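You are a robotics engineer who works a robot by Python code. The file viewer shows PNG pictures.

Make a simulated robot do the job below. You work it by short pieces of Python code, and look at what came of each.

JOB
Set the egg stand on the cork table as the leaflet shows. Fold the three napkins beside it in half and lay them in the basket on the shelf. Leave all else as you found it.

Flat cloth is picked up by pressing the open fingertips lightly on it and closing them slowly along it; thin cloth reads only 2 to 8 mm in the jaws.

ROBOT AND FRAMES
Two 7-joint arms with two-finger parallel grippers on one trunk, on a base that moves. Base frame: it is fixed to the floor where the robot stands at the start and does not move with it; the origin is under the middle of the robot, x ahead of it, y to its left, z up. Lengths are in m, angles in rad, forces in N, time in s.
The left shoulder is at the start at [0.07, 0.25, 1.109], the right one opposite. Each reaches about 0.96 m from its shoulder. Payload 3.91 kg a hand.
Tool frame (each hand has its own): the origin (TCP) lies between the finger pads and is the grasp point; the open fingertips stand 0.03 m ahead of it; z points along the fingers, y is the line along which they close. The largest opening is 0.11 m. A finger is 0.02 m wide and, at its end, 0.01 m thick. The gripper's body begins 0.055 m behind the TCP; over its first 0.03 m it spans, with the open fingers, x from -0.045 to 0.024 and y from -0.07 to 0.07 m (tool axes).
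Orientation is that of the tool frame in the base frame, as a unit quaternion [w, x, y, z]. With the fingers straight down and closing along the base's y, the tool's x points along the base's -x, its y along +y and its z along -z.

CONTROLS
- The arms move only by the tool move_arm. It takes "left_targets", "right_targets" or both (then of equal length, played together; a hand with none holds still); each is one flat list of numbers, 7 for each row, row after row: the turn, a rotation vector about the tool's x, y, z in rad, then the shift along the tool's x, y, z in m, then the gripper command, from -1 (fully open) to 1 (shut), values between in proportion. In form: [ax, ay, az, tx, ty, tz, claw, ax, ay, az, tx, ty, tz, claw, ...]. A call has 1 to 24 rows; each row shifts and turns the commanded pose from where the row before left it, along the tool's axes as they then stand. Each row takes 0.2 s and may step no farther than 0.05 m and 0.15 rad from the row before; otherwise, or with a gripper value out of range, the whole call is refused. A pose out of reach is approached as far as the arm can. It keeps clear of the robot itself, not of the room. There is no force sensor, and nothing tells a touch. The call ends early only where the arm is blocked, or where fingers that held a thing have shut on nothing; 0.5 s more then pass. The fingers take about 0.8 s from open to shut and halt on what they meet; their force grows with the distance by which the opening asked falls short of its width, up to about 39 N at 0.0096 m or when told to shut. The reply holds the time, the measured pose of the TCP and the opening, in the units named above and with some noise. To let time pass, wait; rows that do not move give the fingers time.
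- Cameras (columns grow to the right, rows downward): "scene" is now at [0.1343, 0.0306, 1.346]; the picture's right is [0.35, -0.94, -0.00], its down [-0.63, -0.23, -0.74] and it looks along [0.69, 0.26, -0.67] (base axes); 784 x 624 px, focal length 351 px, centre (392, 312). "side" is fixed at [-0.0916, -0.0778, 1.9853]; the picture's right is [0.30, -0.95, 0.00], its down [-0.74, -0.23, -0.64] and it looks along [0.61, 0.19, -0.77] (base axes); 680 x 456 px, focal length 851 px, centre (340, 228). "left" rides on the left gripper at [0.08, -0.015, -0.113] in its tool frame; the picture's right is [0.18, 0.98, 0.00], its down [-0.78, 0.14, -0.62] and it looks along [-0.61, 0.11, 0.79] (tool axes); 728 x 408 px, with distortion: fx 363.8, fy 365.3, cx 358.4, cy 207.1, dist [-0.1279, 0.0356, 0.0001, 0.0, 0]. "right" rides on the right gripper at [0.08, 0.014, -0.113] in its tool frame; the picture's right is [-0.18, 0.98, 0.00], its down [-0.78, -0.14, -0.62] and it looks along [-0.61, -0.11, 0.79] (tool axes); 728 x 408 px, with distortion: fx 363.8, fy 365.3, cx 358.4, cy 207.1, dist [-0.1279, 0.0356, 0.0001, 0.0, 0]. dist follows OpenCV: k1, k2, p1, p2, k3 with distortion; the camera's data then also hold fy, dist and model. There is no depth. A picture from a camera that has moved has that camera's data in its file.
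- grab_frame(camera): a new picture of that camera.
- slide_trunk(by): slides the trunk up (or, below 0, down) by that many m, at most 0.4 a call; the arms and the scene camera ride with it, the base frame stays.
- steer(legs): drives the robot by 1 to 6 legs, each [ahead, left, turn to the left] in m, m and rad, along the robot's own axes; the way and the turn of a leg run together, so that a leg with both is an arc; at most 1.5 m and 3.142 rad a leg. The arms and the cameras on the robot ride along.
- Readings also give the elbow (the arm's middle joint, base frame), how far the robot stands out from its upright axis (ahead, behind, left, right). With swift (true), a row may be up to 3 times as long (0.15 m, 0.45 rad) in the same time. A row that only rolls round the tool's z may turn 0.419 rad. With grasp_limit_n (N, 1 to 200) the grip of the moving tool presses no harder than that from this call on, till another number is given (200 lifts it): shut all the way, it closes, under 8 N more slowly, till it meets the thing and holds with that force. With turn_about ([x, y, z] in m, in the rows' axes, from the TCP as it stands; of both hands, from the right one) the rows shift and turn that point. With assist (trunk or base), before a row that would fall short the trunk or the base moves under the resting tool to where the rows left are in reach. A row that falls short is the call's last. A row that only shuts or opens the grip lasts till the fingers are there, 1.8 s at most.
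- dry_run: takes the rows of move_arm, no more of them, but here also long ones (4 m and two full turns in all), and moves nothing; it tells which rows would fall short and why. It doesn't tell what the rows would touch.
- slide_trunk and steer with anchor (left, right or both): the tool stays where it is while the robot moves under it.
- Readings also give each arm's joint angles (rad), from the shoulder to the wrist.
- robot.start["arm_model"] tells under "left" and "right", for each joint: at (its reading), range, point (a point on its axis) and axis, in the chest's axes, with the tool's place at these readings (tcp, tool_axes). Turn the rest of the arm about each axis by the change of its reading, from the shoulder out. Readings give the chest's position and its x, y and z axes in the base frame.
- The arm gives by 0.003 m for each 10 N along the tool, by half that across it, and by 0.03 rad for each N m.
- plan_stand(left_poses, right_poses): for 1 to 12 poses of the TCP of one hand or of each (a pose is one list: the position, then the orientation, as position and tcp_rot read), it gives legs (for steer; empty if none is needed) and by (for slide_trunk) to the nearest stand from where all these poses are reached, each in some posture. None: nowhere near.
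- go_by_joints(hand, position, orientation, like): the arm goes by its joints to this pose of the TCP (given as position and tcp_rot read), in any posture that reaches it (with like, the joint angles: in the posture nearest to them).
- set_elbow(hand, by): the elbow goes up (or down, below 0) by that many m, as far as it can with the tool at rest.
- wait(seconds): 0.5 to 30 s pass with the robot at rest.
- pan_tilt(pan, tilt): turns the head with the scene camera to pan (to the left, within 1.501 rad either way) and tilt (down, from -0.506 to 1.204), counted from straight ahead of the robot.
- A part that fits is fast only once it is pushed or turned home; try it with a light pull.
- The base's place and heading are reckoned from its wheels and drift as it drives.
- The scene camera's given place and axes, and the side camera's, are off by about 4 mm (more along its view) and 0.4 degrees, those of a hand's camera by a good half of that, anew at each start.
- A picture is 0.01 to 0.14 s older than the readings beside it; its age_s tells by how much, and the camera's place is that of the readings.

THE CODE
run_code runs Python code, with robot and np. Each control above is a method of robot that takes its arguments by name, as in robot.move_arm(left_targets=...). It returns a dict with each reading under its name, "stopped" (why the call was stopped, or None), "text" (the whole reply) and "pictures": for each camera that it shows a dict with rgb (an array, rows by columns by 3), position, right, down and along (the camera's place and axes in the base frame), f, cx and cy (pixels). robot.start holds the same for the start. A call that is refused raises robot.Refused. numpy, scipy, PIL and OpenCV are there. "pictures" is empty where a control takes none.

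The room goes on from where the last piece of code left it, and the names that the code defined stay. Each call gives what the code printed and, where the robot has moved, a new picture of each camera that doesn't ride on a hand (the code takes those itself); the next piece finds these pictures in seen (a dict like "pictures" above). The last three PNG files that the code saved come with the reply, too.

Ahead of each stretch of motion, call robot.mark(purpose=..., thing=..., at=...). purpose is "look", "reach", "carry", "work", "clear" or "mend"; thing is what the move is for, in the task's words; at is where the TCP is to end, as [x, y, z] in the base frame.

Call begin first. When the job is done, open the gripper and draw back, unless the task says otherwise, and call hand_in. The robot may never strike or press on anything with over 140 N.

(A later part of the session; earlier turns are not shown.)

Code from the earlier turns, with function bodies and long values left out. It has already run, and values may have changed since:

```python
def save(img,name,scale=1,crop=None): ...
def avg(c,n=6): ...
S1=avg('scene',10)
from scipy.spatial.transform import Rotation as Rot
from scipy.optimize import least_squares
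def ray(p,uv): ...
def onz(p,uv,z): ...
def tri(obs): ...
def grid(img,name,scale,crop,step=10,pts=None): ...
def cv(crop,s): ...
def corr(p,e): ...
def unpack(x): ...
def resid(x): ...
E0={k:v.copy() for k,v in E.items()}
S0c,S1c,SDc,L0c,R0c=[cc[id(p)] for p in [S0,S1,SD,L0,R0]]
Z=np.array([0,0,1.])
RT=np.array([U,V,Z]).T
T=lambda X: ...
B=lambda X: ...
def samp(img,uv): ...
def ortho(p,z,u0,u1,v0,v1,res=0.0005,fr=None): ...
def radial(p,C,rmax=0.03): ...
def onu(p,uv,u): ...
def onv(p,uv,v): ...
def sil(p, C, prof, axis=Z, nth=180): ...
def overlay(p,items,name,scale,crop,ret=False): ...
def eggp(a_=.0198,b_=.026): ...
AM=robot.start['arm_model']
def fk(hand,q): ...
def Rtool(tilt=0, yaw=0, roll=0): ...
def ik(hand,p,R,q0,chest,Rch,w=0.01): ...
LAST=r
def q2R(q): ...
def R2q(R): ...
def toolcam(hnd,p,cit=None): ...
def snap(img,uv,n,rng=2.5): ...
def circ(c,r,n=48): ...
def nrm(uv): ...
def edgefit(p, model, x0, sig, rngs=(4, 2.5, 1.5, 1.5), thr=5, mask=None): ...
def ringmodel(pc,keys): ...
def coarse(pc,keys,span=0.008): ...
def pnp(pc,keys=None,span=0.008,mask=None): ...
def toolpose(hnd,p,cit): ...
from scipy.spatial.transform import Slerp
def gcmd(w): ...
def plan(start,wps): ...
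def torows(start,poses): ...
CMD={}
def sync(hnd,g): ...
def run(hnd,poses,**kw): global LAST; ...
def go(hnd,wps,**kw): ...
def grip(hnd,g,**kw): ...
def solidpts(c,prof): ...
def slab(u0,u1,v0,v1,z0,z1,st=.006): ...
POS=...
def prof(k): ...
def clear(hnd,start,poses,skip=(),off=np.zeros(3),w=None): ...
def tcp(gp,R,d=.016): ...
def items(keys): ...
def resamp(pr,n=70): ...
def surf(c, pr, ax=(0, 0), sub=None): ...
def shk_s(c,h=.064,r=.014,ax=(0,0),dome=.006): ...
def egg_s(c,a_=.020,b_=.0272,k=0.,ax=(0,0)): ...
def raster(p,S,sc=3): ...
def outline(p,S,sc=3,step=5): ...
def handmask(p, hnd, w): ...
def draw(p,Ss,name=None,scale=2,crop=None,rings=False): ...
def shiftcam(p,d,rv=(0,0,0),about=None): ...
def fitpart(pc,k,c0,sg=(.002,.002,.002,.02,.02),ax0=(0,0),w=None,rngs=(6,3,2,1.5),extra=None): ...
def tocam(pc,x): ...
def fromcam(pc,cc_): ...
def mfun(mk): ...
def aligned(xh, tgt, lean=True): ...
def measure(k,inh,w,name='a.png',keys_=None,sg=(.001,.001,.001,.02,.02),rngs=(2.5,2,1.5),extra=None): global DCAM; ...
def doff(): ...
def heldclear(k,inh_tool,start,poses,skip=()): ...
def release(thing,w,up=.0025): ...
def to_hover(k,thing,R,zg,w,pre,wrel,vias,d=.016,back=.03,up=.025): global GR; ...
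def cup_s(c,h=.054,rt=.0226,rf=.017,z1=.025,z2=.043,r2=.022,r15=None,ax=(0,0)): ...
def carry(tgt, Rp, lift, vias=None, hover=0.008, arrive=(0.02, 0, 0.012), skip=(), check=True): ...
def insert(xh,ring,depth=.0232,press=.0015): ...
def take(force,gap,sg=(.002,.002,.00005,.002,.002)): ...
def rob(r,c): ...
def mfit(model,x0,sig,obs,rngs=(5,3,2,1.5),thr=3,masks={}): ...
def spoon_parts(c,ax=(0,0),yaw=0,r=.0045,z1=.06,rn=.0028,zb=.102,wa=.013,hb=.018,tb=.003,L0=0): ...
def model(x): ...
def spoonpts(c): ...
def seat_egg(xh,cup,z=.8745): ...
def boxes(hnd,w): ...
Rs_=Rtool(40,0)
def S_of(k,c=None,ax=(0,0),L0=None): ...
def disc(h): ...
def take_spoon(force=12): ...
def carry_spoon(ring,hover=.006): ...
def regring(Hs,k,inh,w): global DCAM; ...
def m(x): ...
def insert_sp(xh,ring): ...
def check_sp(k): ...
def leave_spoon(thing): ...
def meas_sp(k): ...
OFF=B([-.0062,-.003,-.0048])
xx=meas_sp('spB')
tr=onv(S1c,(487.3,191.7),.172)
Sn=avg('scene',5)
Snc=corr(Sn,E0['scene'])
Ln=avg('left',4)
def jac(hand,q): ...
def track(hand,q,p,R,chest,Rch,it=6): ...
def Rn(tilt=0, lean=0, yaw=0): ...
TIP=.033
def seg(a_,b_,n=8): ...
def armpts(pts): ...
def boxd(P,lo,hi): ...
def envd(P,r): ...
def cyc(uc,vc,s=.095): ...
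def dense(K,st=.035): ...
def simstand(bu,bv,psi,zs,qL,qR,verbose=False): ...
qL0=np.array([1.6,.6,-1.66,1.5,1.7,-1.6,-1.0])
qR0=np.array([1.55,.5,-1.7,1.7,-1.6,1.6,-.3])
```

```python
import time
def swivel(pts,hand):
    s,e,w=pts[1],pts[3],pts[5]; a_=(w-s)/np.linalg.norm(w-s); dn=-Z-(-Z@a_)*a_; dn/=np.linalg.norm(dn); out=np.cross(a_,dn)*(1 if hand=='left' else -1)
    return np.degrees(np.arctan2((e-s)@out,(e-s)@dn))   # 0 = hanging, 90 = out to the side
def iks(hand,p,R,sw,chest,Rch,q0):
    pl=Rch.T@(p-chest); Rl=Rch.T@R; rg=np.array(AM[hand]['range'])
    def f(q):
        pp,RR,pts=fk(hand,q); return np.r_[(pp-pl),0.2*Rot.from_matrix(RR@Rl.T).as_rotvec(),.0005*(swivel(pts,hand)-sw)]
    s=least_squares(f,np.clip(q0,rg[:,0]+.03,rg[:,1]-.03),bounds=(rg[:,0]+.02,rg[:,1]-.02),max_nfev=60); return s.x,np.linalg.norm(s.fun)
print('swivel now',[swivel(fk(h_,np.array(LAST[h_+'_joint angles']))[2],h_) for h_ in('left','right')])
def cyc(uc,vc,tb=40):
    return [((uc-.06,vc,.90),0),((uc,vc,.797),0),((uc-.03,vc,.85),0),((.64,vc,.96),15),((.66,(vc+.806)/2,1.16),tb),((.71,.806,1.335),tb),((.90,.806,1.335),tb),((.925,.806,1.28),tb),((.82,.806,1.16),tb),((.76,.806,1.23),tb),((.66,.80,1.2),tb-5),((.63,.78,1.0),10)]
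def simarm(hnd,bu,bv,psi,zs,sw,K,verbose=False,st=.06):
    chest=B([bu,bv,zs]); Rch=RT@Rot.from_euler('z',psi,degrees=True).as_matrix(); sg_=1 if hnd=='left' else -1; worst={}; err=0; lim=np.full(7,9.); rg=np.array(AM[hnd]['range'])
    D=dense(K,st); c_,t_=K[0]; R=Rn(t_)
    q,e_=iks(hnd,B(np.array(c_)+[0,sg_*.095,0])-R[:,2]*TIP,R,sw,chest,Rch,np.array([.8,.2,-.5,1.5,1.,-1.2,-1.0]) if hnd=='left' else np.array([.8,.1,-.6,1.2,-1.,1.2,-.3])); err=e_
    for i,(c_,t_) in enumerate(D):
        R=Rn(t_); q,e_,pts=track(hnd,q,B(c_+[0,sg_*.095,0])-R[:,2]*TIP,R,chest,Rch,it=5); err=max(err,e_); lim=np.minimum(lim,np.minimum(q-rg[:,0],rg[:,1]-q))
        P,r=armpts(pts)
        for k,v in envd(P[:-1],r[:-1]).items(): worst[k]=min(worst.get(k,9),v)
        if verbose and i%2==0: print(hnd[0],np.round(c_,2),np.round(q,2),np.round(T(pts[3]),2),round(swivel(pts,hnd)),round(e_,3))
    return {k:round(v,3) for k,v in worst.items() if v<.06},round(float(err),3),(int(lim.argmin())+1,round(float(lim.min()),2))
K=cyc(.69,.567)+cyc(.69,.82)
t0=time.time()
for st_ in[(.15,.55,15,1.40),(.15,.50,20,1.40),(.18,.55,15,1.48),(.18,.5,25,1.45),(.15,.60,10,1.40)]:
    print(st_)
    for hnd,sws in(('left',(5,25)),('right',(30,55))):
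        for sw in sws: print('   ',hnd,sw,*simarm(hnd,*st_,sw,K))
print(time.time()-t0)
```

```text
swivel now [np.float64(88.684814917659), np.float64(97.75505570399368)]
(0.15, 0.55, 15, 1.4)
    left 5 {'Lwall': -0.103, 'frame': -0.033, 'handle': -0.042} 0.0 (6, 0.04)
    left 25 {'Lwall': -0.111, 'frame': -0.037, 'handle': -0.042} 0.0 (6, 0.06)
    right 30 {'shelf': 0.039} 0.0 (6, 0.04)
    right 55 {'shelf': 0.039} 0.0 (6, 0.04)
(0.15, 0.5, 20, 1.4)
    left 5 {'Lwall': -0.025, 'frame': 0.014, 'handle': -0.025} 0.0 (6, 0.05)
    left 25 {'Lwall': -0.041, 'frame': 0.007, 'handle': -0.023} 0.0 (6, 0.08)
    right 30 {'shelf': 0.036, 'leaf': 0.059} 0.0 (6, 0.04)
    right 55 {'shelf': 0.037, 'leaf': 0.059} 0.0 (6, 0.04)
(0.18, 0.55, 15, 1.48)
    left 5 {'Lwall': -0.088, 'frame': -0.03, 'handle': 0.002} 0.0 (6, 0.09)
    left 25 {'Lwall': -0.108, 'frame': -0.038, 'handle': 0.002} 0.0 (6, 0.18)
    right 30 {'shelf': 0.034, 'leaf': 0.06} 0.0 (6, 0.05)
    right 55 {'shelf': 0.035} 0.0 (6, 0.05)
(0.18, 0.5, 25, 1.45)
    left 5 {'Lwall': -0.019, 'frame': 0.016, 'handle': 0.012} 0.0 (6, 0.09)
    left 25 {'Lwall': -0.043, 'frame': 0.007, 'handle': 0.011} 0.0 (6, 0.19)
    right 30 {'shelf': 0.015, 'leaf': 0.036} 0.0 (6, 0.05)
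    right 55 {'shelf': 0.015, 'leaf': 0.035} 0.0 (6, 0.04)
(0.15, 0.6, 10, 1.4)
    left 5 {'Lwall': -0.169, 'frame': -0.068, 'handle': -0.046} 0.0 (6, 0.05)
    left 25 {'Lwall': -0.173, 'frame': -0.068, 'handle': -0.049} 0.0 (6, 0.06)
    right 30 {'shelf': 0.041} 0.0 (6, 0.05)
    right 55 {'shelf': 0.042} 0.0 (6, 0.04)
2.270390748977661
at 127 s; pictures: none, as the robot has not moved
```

```python
print(simarm('left',.15,.5,20,1.4,5,K,verbose=True))
print(simarm('right',.15,.5,20,1.4,45,K[:12],verbose=True))
rows=torows(CMD['left'],plan(CMD['left'],[dict(p=CMD['left'][0]+B([-.03,-.1,-.05]),R=Rn(0))]))
print(robot.dry_run(left_targets=[float(v) for r_ in rows for v in r_])['text'])
```

```text
l [0.69 0.57 0.8 ] [ 0.45 -0.19 -0.55  1.05  0.09 -1.53 -1.35] [0.33 0.74 1.06] 6 0.0
l [0.64 0.57 0.96] [ 0.27 -0.08 -0.6   1.78  0.03 -1.8  -1.3 ] [0.26 0.76 1.02] 6 0.0
l [0.65 0.65 1.09] [ 0.35  0.02 -0.46  2.08  0.1  -1.83 -1.38] [0.27 0.81 1.03] 10 0.0
l [0.68 0.73 1.22] [ 0.57  0.06 -0.27  2.12  0.26 -1.94 -1.47] [0.34 0.85 1.08] 11 0.0
l [0.71 0.81 1.34] [ 0.94  0.32 -0.31  1.92  0.65 -1.95 -1.31] [0.39 0.98 1.19] 26 0.0
l [0.84 0.81 1.34] [ 1.1   0.21 -0.41  1.49  0.56 -1.72 -1.41] [0.44 0.95 1.24] 26 0.0
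l [0.92 0.81 1.28] [ 1.16  0.11 -0.46  1.13  0.51 -1.46 -1.5 ] [0.47 0.92 1.26] 27 0.0
l [0.82 0.81 1.16] [ 0.78  0.27 -0.45  1.57  0.49 -1.47 -1.42] [0.36 0.95 1.14] 29 0.0
l [0.66 0.8  1.2 ] [ 0.63  0.42 -0.33  2.07  0.62 -1.84 -1.29] [0.29 0.98 1.11] 30 0.0
l [0.64 0.79 1.07] [ 0.52  0.41 -0.45  1.92  0.58 -1.84 -1.3 ] [0.26 0.97 1.09] 33 0.0
l [0.63 0.82 0.9 ] [ 0.5   0.38 -0.56  1.48  0.57 -1.73 -1.44] [0.26 0.95 1.08] 37 0.0
l [0.66 0.82 0.85] [ 0.54  0.31 -0.59  1.26  0.53 -1.6  -1.49] [0.29 0.93 1.08] 36 0.0
l [0.65 0.82 1.03] [ 0.43  0.47 -0.43  1.87  0.57 -1.63 -1.36] [0.23 0.98 1.08] 36 0.0
l [0.66 0.81 1.16] [ 0.5   0.48 -0.33  2.08  0.59 -1.62 -1.32] [0.24 0.99 1.1 ] 33 0.0
l [0.69 0.81 1.28] [ 0.8   0.41 -0.34  2.    0.67 -1.84 -1.28] [0.34 1.   1.16] 30 0.0
l [0.77 0.81 1.34] [ 1.03  0.31 -0.41  1.72  0.65 -1.82 -1.32] [0.41 0.98 1.22] 29 0.0
l [0.9  0.81 1.34] [ 1.22  0.16 -0.48  1.22  0.58 -1.57 -1.45] [0.46 0.94 1.28] 29 0.0
l [0.87 0.81 1.22] [ 0.98  0.22 -0.5   1.38  0.54 -1.47 -1.42] [0.42 0.95 1.2 ] 31 0.0
l [0.76 0.81 1.23] [ 0.81  0.36 -0.44  1.8   0.6  -1.66 -1.32] [0.35 0.98 1.16] 32 0.0
l [0.65 0.79 1.13] [ 0.59  0.46 -0.44  2.01  0.64 -1.81 -1.25] [0.27 0.99 1.11] 35 0.0
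l [0.63 0.78 1.  ] [ 0.51  0.43 -0.56  1.79  0.61 -1.81 -1.28] [0.26 0.97 1.09] 37 0.0
({'Lwall': -0.025, 'frame': 0.014, 'handle': -0.025}, 0.0, (6, 0.05))
r [0.69 0.57 0.8 ] [ 0.34  0.49 -0.77  1.56 -2.56  1.49 -0.57] [0.48 0.17 1.07] 47 0.0
r [0.64 0.57 0.96] [ 0.31  0.6  -0.78  2.13 -2.73  1.79 -0.31] [0.48 0.13 1.08] 46 0.0
r [0.65 0.65 1.09] [ 0.94  0.55 -1.29  2.23 -2.61  1.96  0.14] [0.63 0.2  1.2 ] 65 0.0
r [0.68 0.73 1.22] [ 1.48  0.37 -1.52  2.1  -2.27  1.94  0.37] [0.7  0.3  1.37] 86 0.0
r [0.71 0.81 1.34] [ 1.66  0.19 -1.39  1.79 -2.14  1.96  0.19] [0.69 0.37 1.44] 86 0.0
r [0.84 0.81 1.34] [ 1.66  0.25 -1.42  1.51 -2.2   1.74 -0.08] [0.69 0.35 1.44] 86 0.0
r [0.92 0.81 1.28] [ 1.59  0.23 -1.47  1.26 -2.27  1.53 -0.22] [0.69 0.35 1.41] 85 0.0
r [0.82 0.81 1.16] [ 1.43  0.26 -1.57  1.57 -2.4   1.6   0.09] [0.69 0.34 1.35] 86 0.0
r [0.66 0.8  1.2 ] [ 1.43  0.19 -1.49  1.9  -2.25  1.92  0.35] [0.69 0.37 1.35] 82 0.0
r [0.64 0.79 1.07] [ 1.22  0.26 -1.52  1.83 -2.21  1.72  0.3 ] [0.67 0.34 1.27] 77 0.0
({'shelf': 0.054, 'leaf': 0.06}, 0.0, (6, 0.05))
every row is in reach
at 127 s; pictures: scene, side
```

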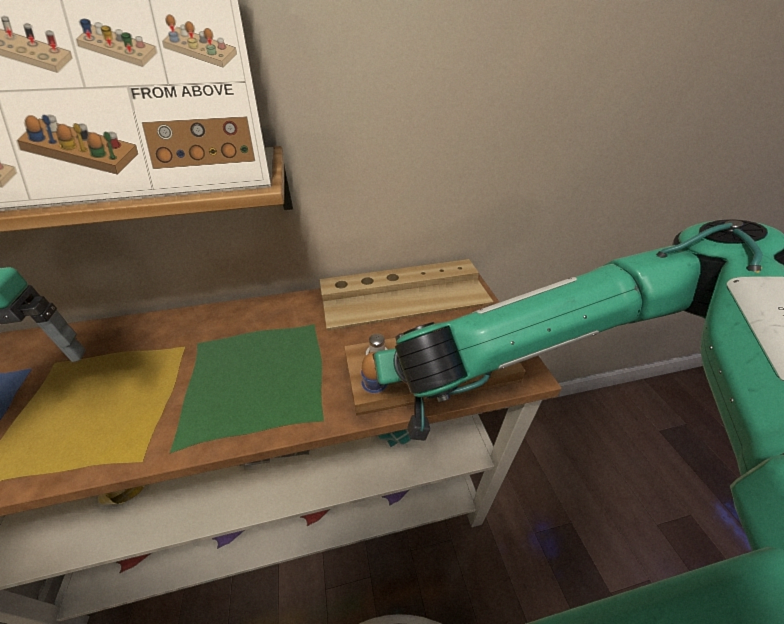

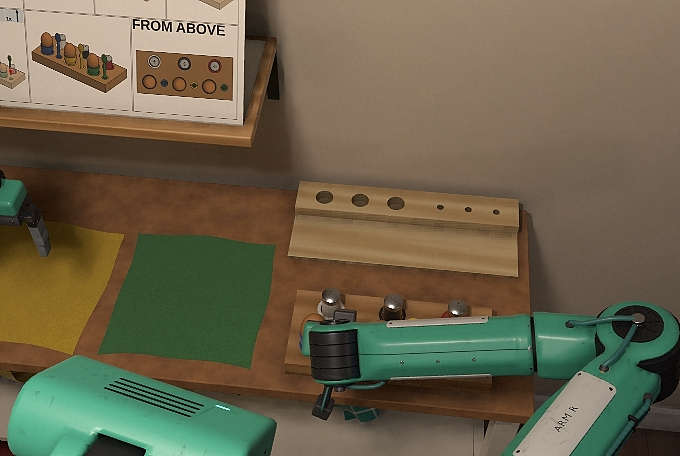

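```python
def simarm(hnd,bu,bv,psi,zs,sw,K,verbose=False,st=.06,q0=None):
    chest=B([bu,bv,zs]); Rch=RT@Rot.from_euler('z',psi,degrees=True).as_matrix(); sg_=1 if hnd=='left' else -1; worst={}; err=0; lim=np.full(7,9.); rg=np.array(AM[hnd]['range'])
    D=dense(K,st); c_,t_=K[0]; R=Rn(t_)
    if q0 is None: q,e_=iks(hnd,B(np.array(c_)+[0,sg_*.095,0])-R[:,2]*TIP,R,sw,chest,Rch,np.array([1.9,.8,-1.9,1.6,1.7,-1.3,-1.0]) if hnd=='left' else np.array([1.5,.6,-1.7,1.7,-1.7,1.4,-.3]))
    else: q,e_=q0,0
    err=e_
    for i,(c_,t_) in enumerate(D):
        R=Rn(t_); q,e_,pts=track(hnd,q,B(c_+[0,sg_*.095,0])-R[:,2]*TIP,R,chest,Rch,it=5); err=max(err,e_); lim=np.minimum(lim,np.minimum(q-rg[:,0],rg[:,1]-q))
        P,r=armpts(pts)
        for k,v in envd(P[:-1],r[:-1]).items(): worst[k]=min(worst.get(k,9),v)
        if verbose and i%2==0: print(hnd[0],np.round(c_,2),np.round(q,2),np.round(T(pts[3]),2),round(swivel(pts,hnd)),round(e_,3))
    return {k:round(v,3) for k,v in worst.items() if v<.06},round(float(err),3),(int(lim.argmin())+1,round(float(lim.min()),2))
K=cyc(.69,.28,35)+cyc(.69,.567,35)+cyc(.69,.82,35)
for st_ in[(.15,.42,10,1.3),(.18,.38,10,1.3),(.18,.42,5,1.3),(.18,.38,15,1.35),(.2,.35,10,1.35),(.2,.45,0,1.3),(.2,.4,5,1.2)]:
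    print(st_)
    for hnd,sws in(('left',(110,130,150)),('right',(90,110,130))):
        for sw in sws: print('   ',hnd,sw,*simarm(hnd,*st_,sw,K))
```

```text
(0.15, 0.42, 10, 1.3)
    left 110 {'Lwall': -0.093, 'frame': -0.005, 'shelf': 0.04} 0.0 (3, 0.04)
    left 130 {'Lwall': -0.093, 'frame': -0.005, 'shelf': 0.033, 'leaf': 0.058} 0.0 (3, 0.04)
    left 150 {'Lwall': -0.092, 'frame': -0.005, 'shelf': 0.032, 'leaf': 0.056} 0.0 (3, 0.03)
    right 90 {'shelf': 0.025, 'leaf': 0.048} 0.013 (2, 0.03)
    right 110 {'shelf': 0.024, 'leaf': 0.047} 0.013 (2, 0.03)
    right 130 {'shelf': 0.025, 'leaf': 0.048} 0.013 (2, 0.03)
(0.18, 0.38, 10, 1.3)
    left 110 {'Lwall': -0.06, 'frame': 0.005, 'shelf': 0.031, 'leaf': 0.056} 0.0 (3, 0.03)
    left 130 {'Lwall': -0.06, 'frame': 0.005, 'shelf': 0.022, 'leaf': 0.047} 0.0 (3, 0.03)
    left 150 {'Lwall': -0.06, 'frame': 0.005, 'shelf': 0.021, 'leaf': 0.045} 0.0 (3, 0.03)
    right 90 {'shelf': 0.014, 'leaf': 0.029} 0.063 (2, 0.03)
    right 110 {'shelf': -0.003, 'leaf': 0.015} 0.054 (2, 0.03)
    right 130 {'shelf': 0.014, 'leaf': 0.029} 0.063 (3, 0.03)
(0.18, 0.42, 5, 1.3)
    left 110 {'Lwall': -0.099, 'frame': -0.021, 'shelf': 0.023, 'leaf': 0.046} 0.0 (3, 0.03)
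    left 130 {'Lwall': -0.099, 'frame': -0.022, 'shelf': 0.017, 'leaf': 0.038} 0.0 (3, 0.04)
    left 150 {'Lwall': -0.099, 'frame': -0.021, 'shelf': 0.016, 'leaf': 0.039} 0.0 (3, 0.03)
    right 90 {'shelf': 0.024, 'leaf': 0.047} 0.066 (2, 0.04)
    right 110 {'shelf': 0.007, 'leaf': 0.026} 0.06 (2, 0.03)
    right 130 {'shelf': 0.023, 'leaf': 0.046} 0.055 (2, 0.03)
(0.18, 0.38, 15, 1.35)
    left 110 {'Lwall': -0.055, 'frame': 0.015, 'shelf': 0.038} 0.0 (3, 0.03)
    left 130 {'Lwall': -0.055, 'frame': 0.015, 'shelf': 0.03, 'leaf': 0.054} 0.0 (3, 0.03)
    left 150 {'Lwall': -0.055, 'frame': 0.015, 'shelf': 0.029, 'leaf': 0.052} 0.002 (3, 0.03)
    right 90 {'shelf': 0.015, 'leaf': 0.026} 0.046 (6, 0.07)
    right 110 {'shelf': -0.003, 'leaf': 0.014} 0.042 (4, 0.08)
    right 130 {'shelf': -0.013, 'leaf': 0.004} 0.027 (3, 0.03)
(0.2, 0.35, 10, 1.35)
    left 110 {'Lwall': -0.031, 'frame': 0.017, 'shelf': 0.026, 'leaf': 0.049} 0.0 (3, 0.04)
    left 130 {'Lwall': -0.031, 'frame': 0.017, 'shelf': 0.016, 'leaf': 0.039} 0.0 (3, 0.03)
    left 150 {'Lwall': -0.031, 'frame': 0.017, 'shelf': 0.015, 'leaf': 0.038} 0.001 (3, 0.03)
    right 90 {'shelf': 0.0, 'leaf': 0.018} 0.112 (2, 0.03)
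    right 110 {'shelf': 0.01, 'leaf': 0.033} 0.145 (2, 0.03)
    right 130 {'shelf': 0.007, 'leaf': 0.032} 0.114 (3, 0.02)
(0.2, 0.45, 0, 1.3)
    left 110 {'Lwall': -0.124, 'frame': -0.051, 'shelf': 0.005, 'leaf': 0.024} 0.024 (3, 0.04)
    left 130 {'Lwall': -0.124, 'frame': -0.051, 'shelf': 0.003, 'leaf': 0.021} 0.024 (3, 0.03)
    left 150 {'Lwall': -0.124, 'frame': -0.048, 'shelf': 0.005, 'leaf': 0.022} 0.024 (3, 0.04)
    right 90 {'shelf': 0.028, 'leaf': 0.051} 0.066 (2, 0.03)
    right 110 {'shelf': 0.027, 'leaf': 0.051} 0.067 (2, 0.03)
    right 130 {'shelf': 0.026, 'leaf': 0.05} 0.066 (3, 0.03)
(0.2, 0.4, 5, 1.2)
    left 110 {'Lwall': -0.079, 'frame': -0.015, 'handle': 0.058, 'shelf': 0.016, 'leaf': 0.037} 0.0 (3, 0.05)
    left 130 {'Lwall': -0.079, 'frame': -0.015, 'handle': 0.059, 'shelf': 0.012, 'leaf': 0.032} 0.0 (3, 0.04)
    left 150 {'Lwall': -0.079, 'frame': -0.015, 'shelf': 0.013, 'leaf': 0.033} 0.0 (3, 0.03)
    right 90 {'shelf': -0.003, 'stand': 0.057, 'leaf': 0.01} 0.147 (2, 0.03)
    right 110 {'shelf': -0.002, 'leaf': 0.011} 0.179 (2, 0.03)
    right 130 {'shelf': -0.004, 'leaf': 0.015} 0.168 (2, 0.03)
at 127 s; pictures: none, as the robot has not moved
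```

```python
log=np.array([[1.756,.564,-1.482,1.965,-1.361,1.681,-1.726],[1.618,.384,-1.676,1.271,-1.852,1.445,-1.703],[1.555,.375,-1.7,1.23,-1.89,1.377,-1.707],[1.613,.515,-1.691,1.864,-1.916,1.454,-1.587],[1.566,.515,-1.709,1.841,-1.953,1.407,-1.588],[1.62,.41,-1.646,1.401,-1.777,1.285,-2.285],[1.55,.375,-1.677,1.344,-1.829,1.215,-2.286],[1.613,.981,-1.695,1.957,-1.906,1.344,-1.941],[1.623,.792,-1.669,1.332,-1.754,1.253,-2.389],[1.625,.754,-1.703,1.944,-1.916,1.4,-1.733],[1.614,.536,-1.649,1.295,-1.768,1.274,-2.346],[1.628,.806,-1.71,2.154,-1.939,1.391,-1.747],[1.634,.529,-1.709,2.056,-1.927,1.443,-1.576],[1.583,.255,-1.627,1.164,-1.703,1.216,-2.642],[1.625,1.065,-1.712,2.173,-1.923,1.326,-1.984],[1.583,.447,-1.66,1.183,-1.883,1.14,-2.318],[1.644,1.098,-1.742,2.26,-2.08,1.293,-1.892],[1.588,.665,-1.719,1.396,-2.082,.955,-2.21],[1.595,1.274,-1.773,2.328,-2.356,1.141,-1.892],[1.532,1.269,-1.792,2.313,-2.435,1.098,-1.854],[1.604,.803,-1.733,1.351,-1.965,.866,-2.414],[1.578,.667,-1.836,2.267,-2.445,1.435,-1.403]])
qs=log[0].copy()
for a_,b_ in zip(log[:-1],log[1:]):
    pa,Ra,_=fk('right',a_); pb,Rb,ptb=fk('right',b_); sl=Slerp([0,1],Rot.from_matrix([Ra,Rb])); q=a_.copy()
    for t in np.linspace(0,1,12)[1:]:
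        q,_,pts=track('right',q,pa+(pb-pa)*t,sl(t).as_matrix(),np.zeros(3),np.eye(3)); qs,_,pts2=track('right',qs,pa+(pb-pa)*t,sl(t).as_matrix(),np.zeros(3),np.eye(3))
    print('real swivel %.1f  min-norm step %.1f  min-norm chain %.1f'%(swivel(ptb,'right'),swivel(pts,'right'),swivel(pts2,'right')),np.round(ptb[3],3))
print(swivel(fk('right',log[0])[2],'right'))
```

```text
real swivel 95.5  min-norm step 95.7  min-norm chain 95.7 [ 0.444 -0.382  0.017]
real swivel 96.0  min-norm step 96.0  min-norm chain 96.2 [ 0.445 -0.379 -0.007]
real swivel 95.3  min-norm step 95.7  min-norm chain 96.0 [ 0.424 -0.431  0.014]
real swivel 95.0  min-norm step 95.1  min-norm chain 95.8 [ 0.424 -0.431 -0.003]
real swivel 94.1  min-norm step 93.8  min-norm chain 94.5 [ 0.44  -0.392  0.018]
real swivel 94.6  min-norm step 94.6  min-norm chain 95.1 [ 0.445 -0.379 -0.008]
real swivel 94.1  min-norm step 94.6  min-norm chain 95.0 [ 0.305 -0.572  0.008]
real swivel 94.0  min-norm step 93.3  min-norm chain 94.4 [ 0.361 -0.522  0.015]
real swivel 95.1  min-norm step 95.3  min-norm chain 95.8 [ 0.371 -0.51   0.015]
real swivel 93.8  min-norm step 94.0  min-norm chain 94.8 [ 0.42  -0.438  0.015]
real swivel 94.9  min-norm step 94.7  min-norm chain 95.6 [ 0.357 -0.526  0.015]
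real swivel 96.1  min-norm step 95.1  min-norm chain 95.9 [ 0.421 -0.436  0.021]
real swivel 92.9  min-norm step 93.4  min-norm chain 93.3 [ 0.458 -0.333  0.005]
real swivel 94.0  min-norm step 94.3  min-norm chain 94.5 [ 0.277 -0.591  0.009]
real swivel 94.4  min-norm step 94.2  min-norm chain 95.0 [ 0.435 -0.406  0.004]
real swivel 94.6  min-norm step 94.3  min-norm chain 94.7 [ 0.265 -0.598  0.012]
real swivel 96.6  min-norm step 96.0  min-norm chain 96.1 [ 0.393 -0.482  0.004]
real swivel 95.1  min-norm step 95.2  min-norm chain 95.0 [ 0.202 -0.628 -0.   ]
real swivel 96.4  min-norm step 96.6  min-norm chain 96.5 [ 0.203 -0.627 -0.009]
real swivel 97.0  min-norm step 96.9  min-norm chain 97.0 [ 0.358 -0.525  0.008]
real swivel 97.8  min-norm step 95.1  min-norm chain 95.1 [ 0.392 -0.483 -0.002]
90.81968366555402
at 127 s; pictures: none, as the robot has not moved
```

```python
def cyc2(uc,vc,tb,z1,z2,th):
    dz=z2-z1
    return [((uc-.05,vc,.88),0,z1),((uc,vc,.797),0,z1),((uc-.03,vc,.85),5,z1),((.655,vc,.96),25,z1),((.655,vc,.96+dz),25,z2),((.68,(vc+.806)/2,max(1.18,.98+dz)),th,z2),((.715,.806,1.33),th,z2),((.90,.806,1.33),th,z2),((.925,.806,1.275),th,z2),((.82,.806,1.16),tb,z2),((.76,.806,1.23),tb,z2),((.67,.79,1.21),tb,z2),((.655,.75,min(1.2,.96+dz)),25,z2),((.655,.75,min(1.2,.96+dz)-dz),25,z1)]
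def simarm2(hnd,bu,bv,psi,sw,K,verbose=False,st=.07,lean=0):
    Rch=RT@Rot.from_euler('z',psi,degrees=True).as_matrix(); sg_=1 if hnd=='left' else -1; worst={}; err=0; lim=np.full(7,9.); rg=np.array(AM[hnd]['range'])
    c_,t_,zs=K[0]; R=Rn(t_)
    q,err=iks(hnd,B(np.array(c_)+[0,sg_*.095,0])-R[:,2]*TIP,R,sw,B([bu,bv,zs]),Rch,np.array([.5,0,-.55,1.2,.1,-1.5,-1.3]) if hnd=='left' else np.array([1.,.6,-1.4,1.7,-2.,1.4,-.3]))
    for (a_,ta,za),(b_,tb,zb) in zip(K[:-1],K[1:]):
        n=max(1,int(np.ceil(np.linalg.norm(np.subtract(a_,b_))/st)))
        for t in np.arange(1,n+1)/n:
            c_=np.array(a_)+np.subtract(b_,a_)*t; tt=ta+(tb-ta)*t; R=Rn(tt,lean*tt/40)
            q,e_,pts=track(hnd,q,B(c_+[0,sg_*.095,0])-R[:,2]*TIP,R,B([bu,bv,za+(zb-za)*t]),Rch,it=5); err=max(err,e_); lim=np.minimum(lim,np.minimum(q-rg[:,0],rg[:,1]-q))
            P,r=armpts(pts)
            for k,v in envd(P[:-2],r[:-2]).items(): worst[k]=min(worst.get(k,9),v)
        if verbose: print(hnd[0],np.round(c_,2),np.round(q,2),np.round(T(pts[3]),2),round(swivel(pts,hnd)),round(e_,3))
    return worst,err,lim
def score(w,e_,lim):
    l=lim.copy(); l[3]-=.15
    return min(min(w.values())/.05,l.min()/.15)-e_*100
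rng=np.random.default_rng(0); res=[]; t0=time.time()
while time.time()-t0<50:
    bu,bv,psi,z1=rng.uniform(.08,.22),rng.uniform(.40,.58),rng.uniform(5,30),rng.uniform(1.25,1.5); z2=1.5 if rng.random()<.6 else z1; th=rng.uniform(35,55)
    K=cyc2(.69,.567,35,z1,z2,th)+cyc2(.69,.82,35,z1,z2,th); swl=rng.uniform(-15,15); sl_=score(*simarm2('left',bu,bv,psi,swl,K))
    if sl_<.3: continue
    swr=rng.uniform(65,100); sr=score(*simarm2('right',bu,bv,psi,swr,K)); res.append((min(sl_,sr),sl_,sr,bu,bv,psi,z1,z2,th,swl,swr))
res.sort(reverse=True); print(len(res)); print(np.round(np.array(res[:15]),2))
```

```text
code58:17: RuntimeWarning: divide by zero encountered in scalar divide
  q=np.clip(q+dq*min(1,.3/np.abs(dq).max()),rg[:,0]+.02,rg[:,1]-.02)
70
[[  0.57   0.7    0.57   0.12   0.51  18.85   1.45   1.5   40.77  -2.61  93.63]
 [  0.55   0.55   0.6    0.1    0.45  23.27   1.39   1.39  43.96  -2.8   75.73]
 [  0.53   0.62   0.53   0.17   0.43  15.96   1.4    1.5   52.86   1.52  68.12]
 [  0.45   0.73   0.45   0.12   0.44  26.21   1.4    1.5   42.32  10.77  81.39]
 [  0.44   1.14   0.44   0.19   0.42  26.6    1.45   1.5   46.08  -1.7   66.94]
 [  0.44   0.76   0.44   0.12   0.44  22.38   1.42   1.5   54.44   5.13  83.59]
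 [  0.39   0.39   0.57   0.09   0.43  21.27   1.3    1.5   35.14  12.38  94.43]
 [  0.38   0.38   0.7    0.14   0.55   5.36   1.43   1.5   44.98  -9.04  97.53]
 [  0.38   0.53   0.38   0.14   0.45  18.37   1.33   1.5   38.96  -4.46  70.8 ]
 [  0.37   0.37   0.38   0.14   0.56  16.81   1.48   1.48  53.31 -11.18  67.57]
 [  0.32   0.32   0.39   0.19   0.4   14.37   1.37   1.5   42.12  -8.32  74.86]
 [  0.32   0.32   0.42   0.12   0.44  20.65   1.37   1.5   52.72  11.47  84.23]
 [  0.31   0.86   0.31   0.16   0.44  22.56   1.45   1.5   52.2   -9.68  81.8 ]
 [  0.31   0.74   0.31   0.17   0.45  18.68   1.45   1.5   40.9   -2.51  77.7 ]
 [  0.3    0.32   0.3    0.12   0.41  19.54   1.36   1.36  45.63  -2.5   77.32]]
at 127 s; pictures: none, as the robot has not moved
```

```python
import warnings; warnings.filterwarnings('ignore')
def ev(x,v=False):
    bu,bv,psi,z1,th,swl,swr=x; K=cyc2(.69,.567,35,z1,z1,th)+cyc2(.69,.82,35,z1,z1,th)
    a_=simarm2('left',bu,bv,psi,swl,K,v); b_=simarm2('right',bu,bv,psi,swr,K,v)
    if v:
        for w,e_,l in(a_,b_): print({k:round(x,3) for k,x in w.items()},e_,np.round(l,2))
    return min(score(*a_),score(*b_))
xb_=np.array([.12,.46,21,1.42,45,-3,80.]); sb=ev(xb_); t0=time.time()
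while time.time()-t0<45:
    x_=xb_+rng.normal(size=7)*[.015,.015,2.5,.02,3,4,5]*rng.uniform(.3,1.3); x_[3]=min(x_[3],1.5); x_[4]=min(x_[4],55); s_=ev(x_)
    if s_>sb: xb_,sb=x_,s_
print(np.round(xb_,3),sb); ev(xb_,True)
```

```text
[ 0.117  0.443 21.729  1.414 45.569  1.522 76.178] 0.7568915525840119
l [0.69 0.57 0.8 ] [ 0.56 -0.23 -0.41  0.82  0.04 -1.42 -1.49] [0.33 0.69 1.1 ] 2 0.0
l [0.66 0.57 0.85] [ 0.4  -0.17 -0.43  1.22  0.02 -1.57 -1.49] [0.27 0.69 1.06] 2 0.0
l [0.66 0.57 0.96] [ 0.25 -0.1  -0.46  1.7  -0.02 -1.54 -1.48] [0.21 0.7  1.04] 1 0.0
l [0.66 0.57 0.96] [ 0.25 -0.1  -0.46  1.7  -0.02 -1.54 -1.48] [0.21 0.7  1.04] 1 0.0
l [0.68 0.69 1.18] [ 0.46 -0.   -0.23  2.    0.19 -1.65 -1.6 ] [0.27 0.77 1.07] 6 0.0
l [0.72 0.81 1.33] [ 0.86  0.09 -0.04  1.78  0.37 -1.85 -1.7 ] [0.37 0.85 1.17] 5 0.0
l [0.9  0.81 1.33] [ 1.18 -0.02 -0.12  1.03  0.3  -1.43 -1.76] [0.44 0.83 1.28] 6 0.0
l [0.92 0.81 1.27] [ 1.16 -0.04 -0.13  0.91  0.29 -1.29 -1.79] [0.44 0.82 1.27] 6 0.0
l [0.82 0.81 1.16] [ 0.85  0.03 -0.14  1.27  0.28 -1.52 -1.77] [0.37 0.82 1.17] 7 0.0
l [0.76 0.81 1.23] [ 0.84  0.07 -0.11  1.53  0.32 -1.76 -1.73] [0.37 0.84 1.16] 8 0.0
l [0.67 0.79 1.21] [ 0.65  0.11 -0.08  1.86  0.34 -1.89 -1.7 ] [0.31 0.83 1.11] 8 0.0
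l [0.66 0.75 0.96] [ 0.33  0.08 -0.19  1.63  0.22 -1.51 -1.73] [0.22 0.78 1.05] 9 0.0
l [0.66 0.75 0.96] [ 0.33  0.08 -0.19  1.63  0.22 -1.51 -1.73] [0.22 0.78 1.05] 9 0.0
l [0.64 0.82 0.88] [ 0.56  0.12 -0.22  1.13  0.22 -1.66 -1.81] [0.28 0.82 1.09] 14 0.0
l [0.69 0.82 0.8 ] [ 0.77  0.03 -0.24  0.53  0.2  -1.29 -1.85] [0.36 0.81 1.14] 13 0.0
l [0.66 0.82 0.85] [ 0.56  0.11 -0.21  1.05  0.22 -1.5  -1.82] [0.28 0.82 1.09] 13 0.0
l [0.66 0.82 0.96] [ 0.39  0.16 -0.11  1.54  0.32 -1.49 -1.82] [0.22 0.82 1.06] 12 0.0
l [0.66 0.82 0.96] [ 0.39  0.16 -0.11  1.54  0.32 -1.49 -1.82] [0.22 0.82 1.06] 12 0.0
l [0.68 0.81 1.18] [ 0.52  0.14 -0.03  1.87  0.4  -1.61 -1.76] [0.26 0.83 1.08] 8 0.0
l [0.72 0.81 1.33] [ 0.86  0.11 -0.06  1.78  0.4  -1.84 -1.67] [0.36 0.86 1.17] 7 0.0
l [0.9  0.81 1.33] [ 1.18 -0.01 -0.15  1.03  0.32 -1.42 -1.74] [0.44 0.83 1.28] 8 0.0
l [0.92 0.81 1.27] [ 1.16 -0.03 -0.16  0.91  0.32 -1.28 -1.77] [0.44 0.82 1.27] 8 0.0
l [0.82 0.81 1.16] [ 0.86  0.05 -0.17  1.27  0.31 -1.51 -1.75] [0.37 0.83 1.17] 9 0.0
l [0.76 0.81 1.23] [ 0.84  0.09 -0.14  1.53  0.34 -1.75 -1.7 ] [0.36 0.85 1.17] 10 0.0
l [0.67 0.79 1.21] [ 0.65  0.14 -0.1   1.86  0.37 -1.88 -1.67] [0.3  0.84 1.11] 10 0.0
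l [0.66 0.75 0.96] [ 0.34  0.11 -0.21  1.63  0.25 -1.51 -1.7 ] [0.21 0.79 1.05] 11 0.0
l [0.66 0.75 0.96] [ 0.34  0.11 -0.21  1.63  0.25 -1.51 -1.7 ] [0.21 0.79 1.05] 11 0.0
r [0.69 0.57 0.8 ] [ 0.79  0.54 -1.43  1.36 -2.19  1.19 -0.29] [0.58 0.15 1.17] 78 0.0
r [0.66 0.57 0.85] [ 0.81  0.62 -1.45  1.63 -2.3   1.28 -0.1 ] [0.58 0.12 1.18] 77 0.0
r [0.66 0.57 0.96] [ 0.89  0.69 -1.49  1.99 -2.63  1.53  0.16] [0.59 0.11 1.21] 76 0.0
r [0.66 0.57 0.96] [ 0.89  0.69 -1.49  1.99 -2.63  1.53  0.16] [0.59 0.11 1.21] 76 0.0
r [0.68 0.69 1.18] [ 1.41  0.38 -1.62  2.02 -2.49  1.87  0.36] [0.67 0.25 1.35] 87 0.0
r [0.72 0.81 1.33] [ 1.62  0.12 -1.45  1.62 -2.3   1.88  0.13] [0.65 0.36 1.44] 87 0.0
r [0.9  0.81 1.33] [ 1.63  0.12 -1.47  1.12 -2.34  1.52 -0.22] [0.65 0.35 1.44] 86 0.0
r [0.92 0.81 1.27] [ 1.56  0.11 -1.5   1.04 -2.38  1.42 -0.22] [0.65 0.36 1.41] 86 0.0
r [0.82 0.81 1.16] [ 1.41  0.15 -1.52  1.28 -2.34  1.53 -0.04] [0.65 0.34 1.35] 83 0.0
r [0.76 0.81 1.23] [ 1.48  0.15 -1.46  1.47 -2.28  1.71  0.04] [0.65 0.34 1.38] 83 0.0
r [0.67 0.79 1.21] [ 1.43  0.15 -1.48  1.71 -2.29  1.85  0.25] [0.65 0.34 1.36] 82 0.0
r [0.66 0.75 0.96] [ 1.11  0.23 -1.67  1.58 -2.45  1.5   0.28] [0.62 0.3  1.24] 80 0.0
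r [0.66 0.75 0.96] [ 1.11  0.23 -1.67  1.58 -2.45  1.5   0.28] [0.62 0.3  1.24] 80 0.0
r [0.64 0.82 0.88] [ 1.02  0.01 -1.54  1.04 -2.07  1.32 -0.11] [0.58 0.37 1.21] 73 0.0
r [0.69 0.82 0.8 ] [ 0.95 -0.17 -1.52  0.49 -2.02  1.12 -0.44] [0.53 0.43 1.19] 72 0.0
r [0.66 0.82 0.85] [ 1.   -0.02 -1.59  0.95 -2.13  1.23 -0.11] [0.57 0.38 1.2 ] 75 0.0
r [0.66 0.82 0.96] [ 1.15  0.05 -1.7   1.36 -2.38  1.45  0.27] [0.61 0.37 1.25] 82 0.0
r [0.66 0.82 0.96] [ 1.15  0.05 -1.7   1.36 -2.38  1.45  0.27] [0.61 0.37 1.25] 82 0.0
r [0.68 0.81 1.18] [ 1.46  0.08 -1.65  1.66 -2.43  1.79  0.34] [0.64 0.37 1.37] 89 0.0
r [0.72 0.81 1.33] [ 1.65  0.12 -1.49  1.62 -2.27  1.86  0.16] [0.65 0.35 1.45] 90 0.0
r [0.9  0.81 1.33] [ 1.65  0.12 -1.51  1.12 -2.31  1.51 -0.2 ] [0.65 0.35 1.45] 89 0.0
r [0.92 0.81 1.27] [ 1.58  0.11 -1.54  1.04 -2.35  1.41 -0.21] [0.65 0.36 1.42] 89 0.0
r [0.82 0.81 1.16] [ 1.43  0.15 -1.56  1.28 -2.31  1.5  -0.02] [0.65 0.34 1.36] 86 0.0
r [0.76 0.81 1.23] [ 1.51  0.16 -1.5   1.47 -2.24  1.68  0.07] [0.66 0.34 1.39] 85 0.0
r [0.67 0.79 1.21] [ 1.47  0.15 -1.52  1.71 -2.25  1.82  0.27] [0.65 0.34 1.38] 84 0.0
r [0.66 0.75 0.96] [ 1.14  0.23 -1.71  1.58 -2.43  1.48  0.31] [0.63 0.3  1.25] 82 0.0
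r [0.66 0.75 0.96] [ 1.14  0.23 -1.71  1.58 -2.43  1.48  0.31] [0.63 0.3  1.25] 82 0.0
{'Lwall': 0.097, 'frame': 0.072, 'handle': 0.047, 'back': 0.24, 'shelf': 0.102, 'stand': 0.522, 'table': 0.188, 'leaf': 0.153} 0.00013985753095056407 [1.41 0.17 2.11 0.49 2.46 0.12 1.15]
{'Lwall': 0.344, 'frame': 0.32, 'handle': 0.322, 'back': 0.18, 'shelf': 0.043, 'stand': 0.174, 'table': 0.208, 'leaf': 0.068} 0.00019731276333202495 [1.31 0.23 0.86 0.45 0.21 0.12 2.56]
at 127 s; pictures: none, as the robot has not moved
```

```python
PSI=21.7; ZS=1.41; BG=(.135,.10); BF=(.135,.445)
Rpsi=Rot.from_euler('z',PSI,degrees=True).as_matrix(); Rch2=RT@Rpsi
ch0=np.array(LAST['chest position']); Rch0=np.array(LAST['chest axes']).T; print(T(ch0))
def hp(hnd,c,R,s=.095): return B(c)+(1 if hnd=='left' else -1)*s*R[:,0]-R[:,2]*TIP
# right hand: pose before the turn that lands over the green napkin
chG=B([*BG,ZS]); pre_=lambda p,R:(Rch0@Rch2.T@(p-chG)+np.r_[ch0[:2],ZS],Rch0@Rch2.T@R)
pR,RR=pre_(hp('right',[.655,.28,.975],Rn(5)),Rn(5)); print('right before turn',T(pR))
pre,vias=leave_spoon("blue spoon"); POS['spB']=[.6033,.005,.8055]
ps=plan(pre[-1],[vias[0],dict(p=pre[-1][0]-Rs_[:,2]*.042+Z*.075,v=.035,r=.018),dict(p=pR,R=RR,g=gcmd(.05))]); print(len(ps),clear('right',pre[-1],ps,off=OFF))
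q=np.array(LAST['right_joint angles'])
for p,R,g in ps: q,e_,pts=track('right',q,p,R,ch0,Rch0)
print('right',np.round(q,2),e_); qL=np.array(LAST['left_joint angles'])
for z in np.linspace(ch0[2],ZS,12):
    q,e_,pts=track('right',q,pR,RR,np.r_[ch0[:2],z],Rch0); qL,e2,ptl=track('left',qL,CMD['left'][0],CMD['left'][1],np.r_[ch0[:2],z],Rch0)
print('trunk up: right',np.round(q,2),round(swivel(pts,'right')),e_,'left',np.round(qL,2),round(swivel(ptl,'left')),e2)
for nm,hnd,qq in(('R','right',q),('L','left',qL)):
    p,R,pts=fk(hnd,qq); pts=pts@Rch2.T+chG; print(nm,'after turn tcp',T(Rch2@p+chG),'elbow',T(pts[3]),{k:round(v,3) for k,v in envd(*armpts(pts)).items() if v<.15})
for sw in(0,8,15):
    qT,e_=iks('left',hp('left',[.665,.28,.90],Rn(0)),Rn(0),sw,chG,Rch2,np.array([.5,0,-.55,1.2,.1,-1.5,-1.3])); print('left target',sw,np.round(qT,2),e_)
qT,e_=iks('left',hp('left',[.665,.28,.90],Rn(0)),Rn(0),8,chG,Rch2,qT)
for t in np.linspace(0,1,6):
    qq=qL+(qT-qL)*t; p,R,pts=fk('left',qq); print('  ',T(Rch2@p+chG),T(Rch2@R[:,2]),T(Rch2@pts[5]+chG),np.round(qq[5:],2))
# whole cycle
for hnd,qq in(('left',qT),('right',q)):
    rg=np.array(AM[hnd]['range']); lim=np.full(7,9.); worst={}; err=0
    def walk(K,ch):
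        global qq,lim,err
        for c_,t_ in dense(K,.04):
            qq,e_,pts=track(hnd,qq,hp(hnd,c_,Rn(t_)),Rn(t_),ch,Rch2); err=max(err,e_); lim=np.minimum(lim,np.minimum(qq-rg[:,0],rg[:,1]-qq)); P,r=armpts(pts)
            for k,v in envd(P[:-2],r[:-2]).items(): worst[k]=min(worst.get(k,9),v)
        print(hnd,np.round(qq,2),round(swivel(pts,hnd)),np.round(lim,2),round(err,4),{k:round(v,3) for k,v in worst.items() if v<.08})
    walk([((.665,.28,.93),0),((.69,.28,.797),0),((.66,.28,.85),5),((.645,.28,.98),25)],chG)
    cy=lambda v:[(k[0],k[1]) for k in cyc2(.69,v,35,ZS,ZS,45)]
    walk([((.645,.625,.98),25)]+cy(.6)[5:]+cy(.567),B([*BF,ZS])); walk([cy(.567)[-1]]+cy(.79),B([*BF,ZS]))
```

```text
[0.0745 0.129  1.1095]
right before turn [0.5845 0.0146 1.0062]
22 {'board': 17.0, 'cupY': 9.0, 'cupB': 8.9, 'egg1': 6.3, 'egg2': 6.0, 'spB': 3.7}
right [ 1.6   0.59 -1.37  1.96 -1.55  1.78  0.17] 4.784932180227302e-08
trunk up: right [ 1.18  0.57 -1.66  1.83 -2.06  1.38  0.14] 86 1.1850377780321556e-06 left [ 1.41  1.08 -1.9   1.72  1.42 -1.12  0.69] 106 1.4084141241330146e-06
R after turn tcp [0.6521 0.185  1.0079] elbow [ 0.6608 -0.176   1.2773] {'shelf': 0.067, 'leaf': 0.08}
L after turn tcp [0.4895 0.6669 1.023 ] elbow [0.1639 0.7499 1.3737] {}
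left target 0 [ 0.43 -0.15 -0.31  1.33  0.   -1.79 -1.61] 8.397260369502948e-13
left target 8 [ 0.46 -0.07 -0.42  1.33  0.13 -1.79 -1.51] 2.276090351146487e-11
left target 15 [ 0.5  -0.01 -0.52  1.33  0.24 -1.77 -1.44] 6.281090346079289e-12
   [0.4895 0.6669 1.023 ] [ 0.0109 -0.0039 -0.9999] [0.4874 0.6677 1.213 ] [-1.12  0.69]
   [0.5916 0.6027 1.0268] [ 0.1148  0.1097 -0.9873] [0.5699 0.5819 1.2144] [-1.25  0.25]
   [0.6677 0.5238 1.0304] [ 0.2266  0.1411 -0.9637] [0.6247 0.497  1.2135] [-1.38 -0.19]
   [0.7084 0.4577 1.0257] [ 0.2724  0.1299 -0.9534] [0.6568 0.433  1.2069] [-1.52 -0.63]
   [0.7096 0.4136 0.996 ] [ 0.2039  0.092  -0.9747] [0.6709 0.3961 1.1812] [-1.65 -1.07]
   [0.665 0.375 0.933] [ 0.  0. -1.] [0.665 0.375 1.123] [-1.79 -1.51]
left [ 0.25  0.02 -0.41  1.83  0.1  -1.62 -1.5 ] 8 [1.4  0.29 2.14 0.68 2.74 0.27 1.47] 0.0 {}
left [ 0.3   0.12 -0.21  1.7   0.25 -1.53 -1.7 ] 11 [1.38 0.21 2.07 0.46 2.43 0.09 1.25] 0.0001 {'frame': 0.071, 'handle': 0.065}
left [ 0.31  0.15 -0.24  1.7   0.27 -1.53 -1.67] 14 [1.38 0.21 2.07 0.46 2.42 0.09 1.22] 0.0002 {'frame': 0.07, 'handle': 0.061}
right [ 1.18  0.52 -1.78  1.99 -2.46  1.52  0.42] 87 [1.79 0.83 0.78 0.53 0.4  0.49 2.59] 0.0001 {'shelf': 0.042, 'leaf': 0.067}
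right [ 1.11  0.23 -1.68  1.63 -2.45  1.53  0.32] 80 [1.3  0.51 0.78 0.41 0.32 0.08 2.56] 0.0002 {'shelf': 0.021, 'leaf': 0.044}
right [ 1.13  0.23 -1.7   1.63 -2.44  1.52  0.34] 81 [1.3  0.4  0.78 0.41 0.32 0.08 2.56] 0.0002 {'shelf': 0.021, 'leaf': 0.044}
at 127 s; pictures: none, as the robot has not moved
```

```python
pre,vias=leave_spoon("blue spoon")
run('right',pre)
p0=pre[-1][0]
ps=plan(CMD['right'],[vias[0],dict(p=p0-Rs_[:,2]*.042+Z*.085,R=Rtool(28,-5),v=.035)]); print(len(ps),clear('right',CMD['right'],ps,off=OFF))
run('right',ps)
robot.mark(purpose="reach",thing="green napkin",at=hp('right',[.69,.28,.797],Rn(0)).tolist())
r=robot.slide_trunk(by=0.30,anchor='both'); print(r['text']); LAST=r
```

```text
right 2 rows t=127.7 pos(T)=[0.5952 0.0086 0.8823] err mm=[-2.3  0.3  1.8] rot=[-0.002  0.002  0.001] gap=0.0179 stop=None q=[1.58, 0.667, -1.836, 2.267, -2.443, 1.436, -1.403]
6 {'board': 16.8, 'cupY': 9.0, 'cupB': 8.9, 'egg1': 6.2, 'egg2': 6.0, 'spB': 3.7}
right 6 rows t=129.4 pos(T)=[0.5684 0.0082 0.9999] err mm=[-2.2 -0.1  2.2] rot=[ 0.004 -0.001  0.005] gap=0.0179 stop=None q=[1.794, 0.67, -1.62, 2.257, -1.869, 1.571, -1.471]
time_s: 134.3
left_position: [0.5048, 0.6283, 1.0198]
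left_tcp_rot: [0.002, -0.094, 0.996, -0.002]
left_finger_gap: 0.11
left_joint angles: [1.414, 1.091, -1.883, 1.744, 1.407, -1.133, 0.703]
left_elbow: [0.1981, 0.7742, 1.3701]
right_position: [0.5571, 0.1155, 0.9993]
right_tcp_rot: [0.241, -0.049, 0.969, 0.012]
right_finger_gap: 0.0179
right_joint angles: [1.307, 0.579, -1.983, 2.049, -2.559, 1.302, -1.288]
right_elbow: [0.5233, -0.2331, 1.3099]
trunk travel left (down, up): [-0.844, 0.096]
robot x, y, heading: [0.0502, 0.1441, 0.189]
stands out: [0.6, 0.29, 0.67, 0.53]
chest position: [0.0502, 0.1413, 1.4075]
chest axes: [[0.9828, 0.1844, -0.0036], [-0.1844, 0.9828, -0.0009], [0.0034, 0.0015, 1.0]]
head pan, tilt: [-0.22, 0.721]
at 134 s; pictures: scene, side
```

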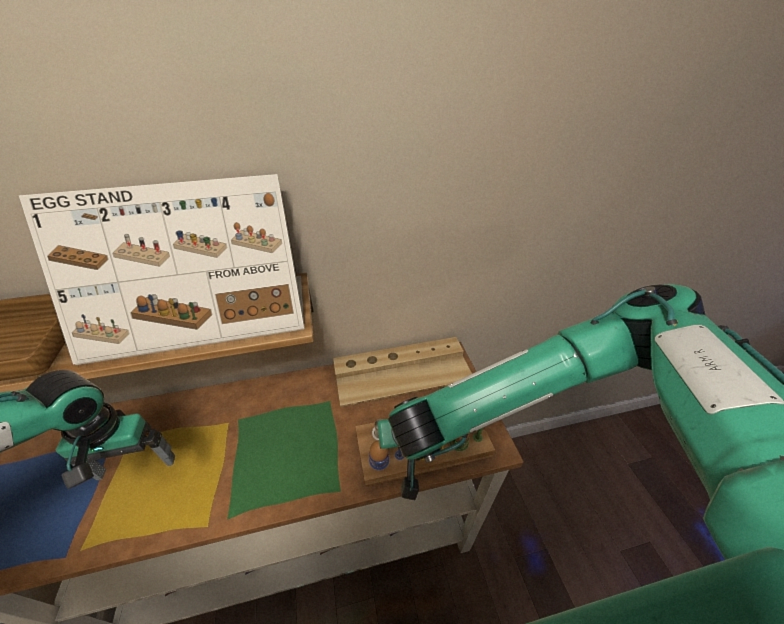

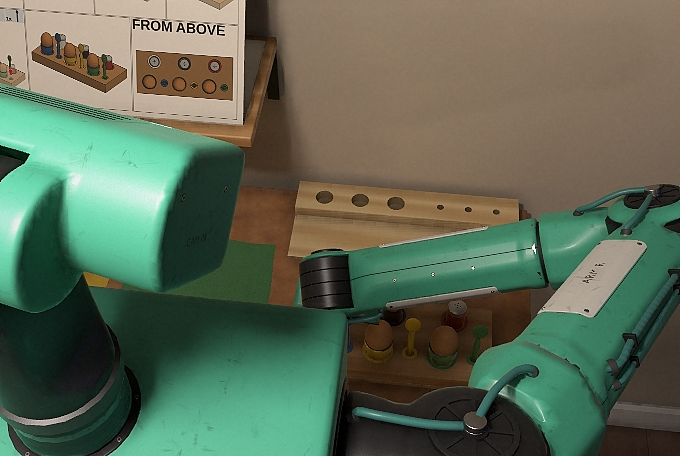

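```python
r=robot.steer(legs=[[0.055,-0.038,0.379]]); print(r['text'])
r=robot.pan_tilt(pan=0.0,tilt=0.85); LAST=r
print(T(r['chest position']),r['robot x, y, heading'],T(r['left_position']),T(r['right_position']))
S3=avg('scene',6); save(S3,'a.png',2)
```

```text
time_s: 136.0
left_position: [0.3485, 0.7505, 1.0212]
left_tcp_rot: [0.003, -0.285, 0.959, -0.002]
left_finger_gap: 0.11
left_joint angles: [1.414, 1.094, -1.883, 1.747, 1.405, -1.133, 0.703]
left_elbow: [0.01, 0.7703, 1.3702]
right_position: [0.5916, 0.2961, 1.0001]
right_tcp_rot: [0.234, -0.237, 0.941, 0.06]
right_finger_gap: 0.0179
right_joint angles: [1.307, 0.581, -1.983, 2.053, -2.559, 1.304, -1.288]
right_elbow: [0.694, -0.0389, 1.31]
trunk travel left (down, up): [-0.843, 0.097]
robot x, y, heading: [0.1115, 0.1249, 0.577]
stands out: [0.6, 0.29, 0.67, 0.53]
chest position: [0.1134, 0.1274, 1.4074]
chest axes: [[0.8388, 0.5444, -0.0029], [-0.5444, 0.8388, -0.0008], [0.002, 0.0023, 1.0]]
head pan, tilt: [-0.22, 0.721]
[0.136  0.1042 1.4073] [0.1114, 0.1249, 0.575] [0.4849 0.6718 1.0206] [0.6379 0.1797 0.9996]
at 137 s; pictures: scene, side, a.png
```

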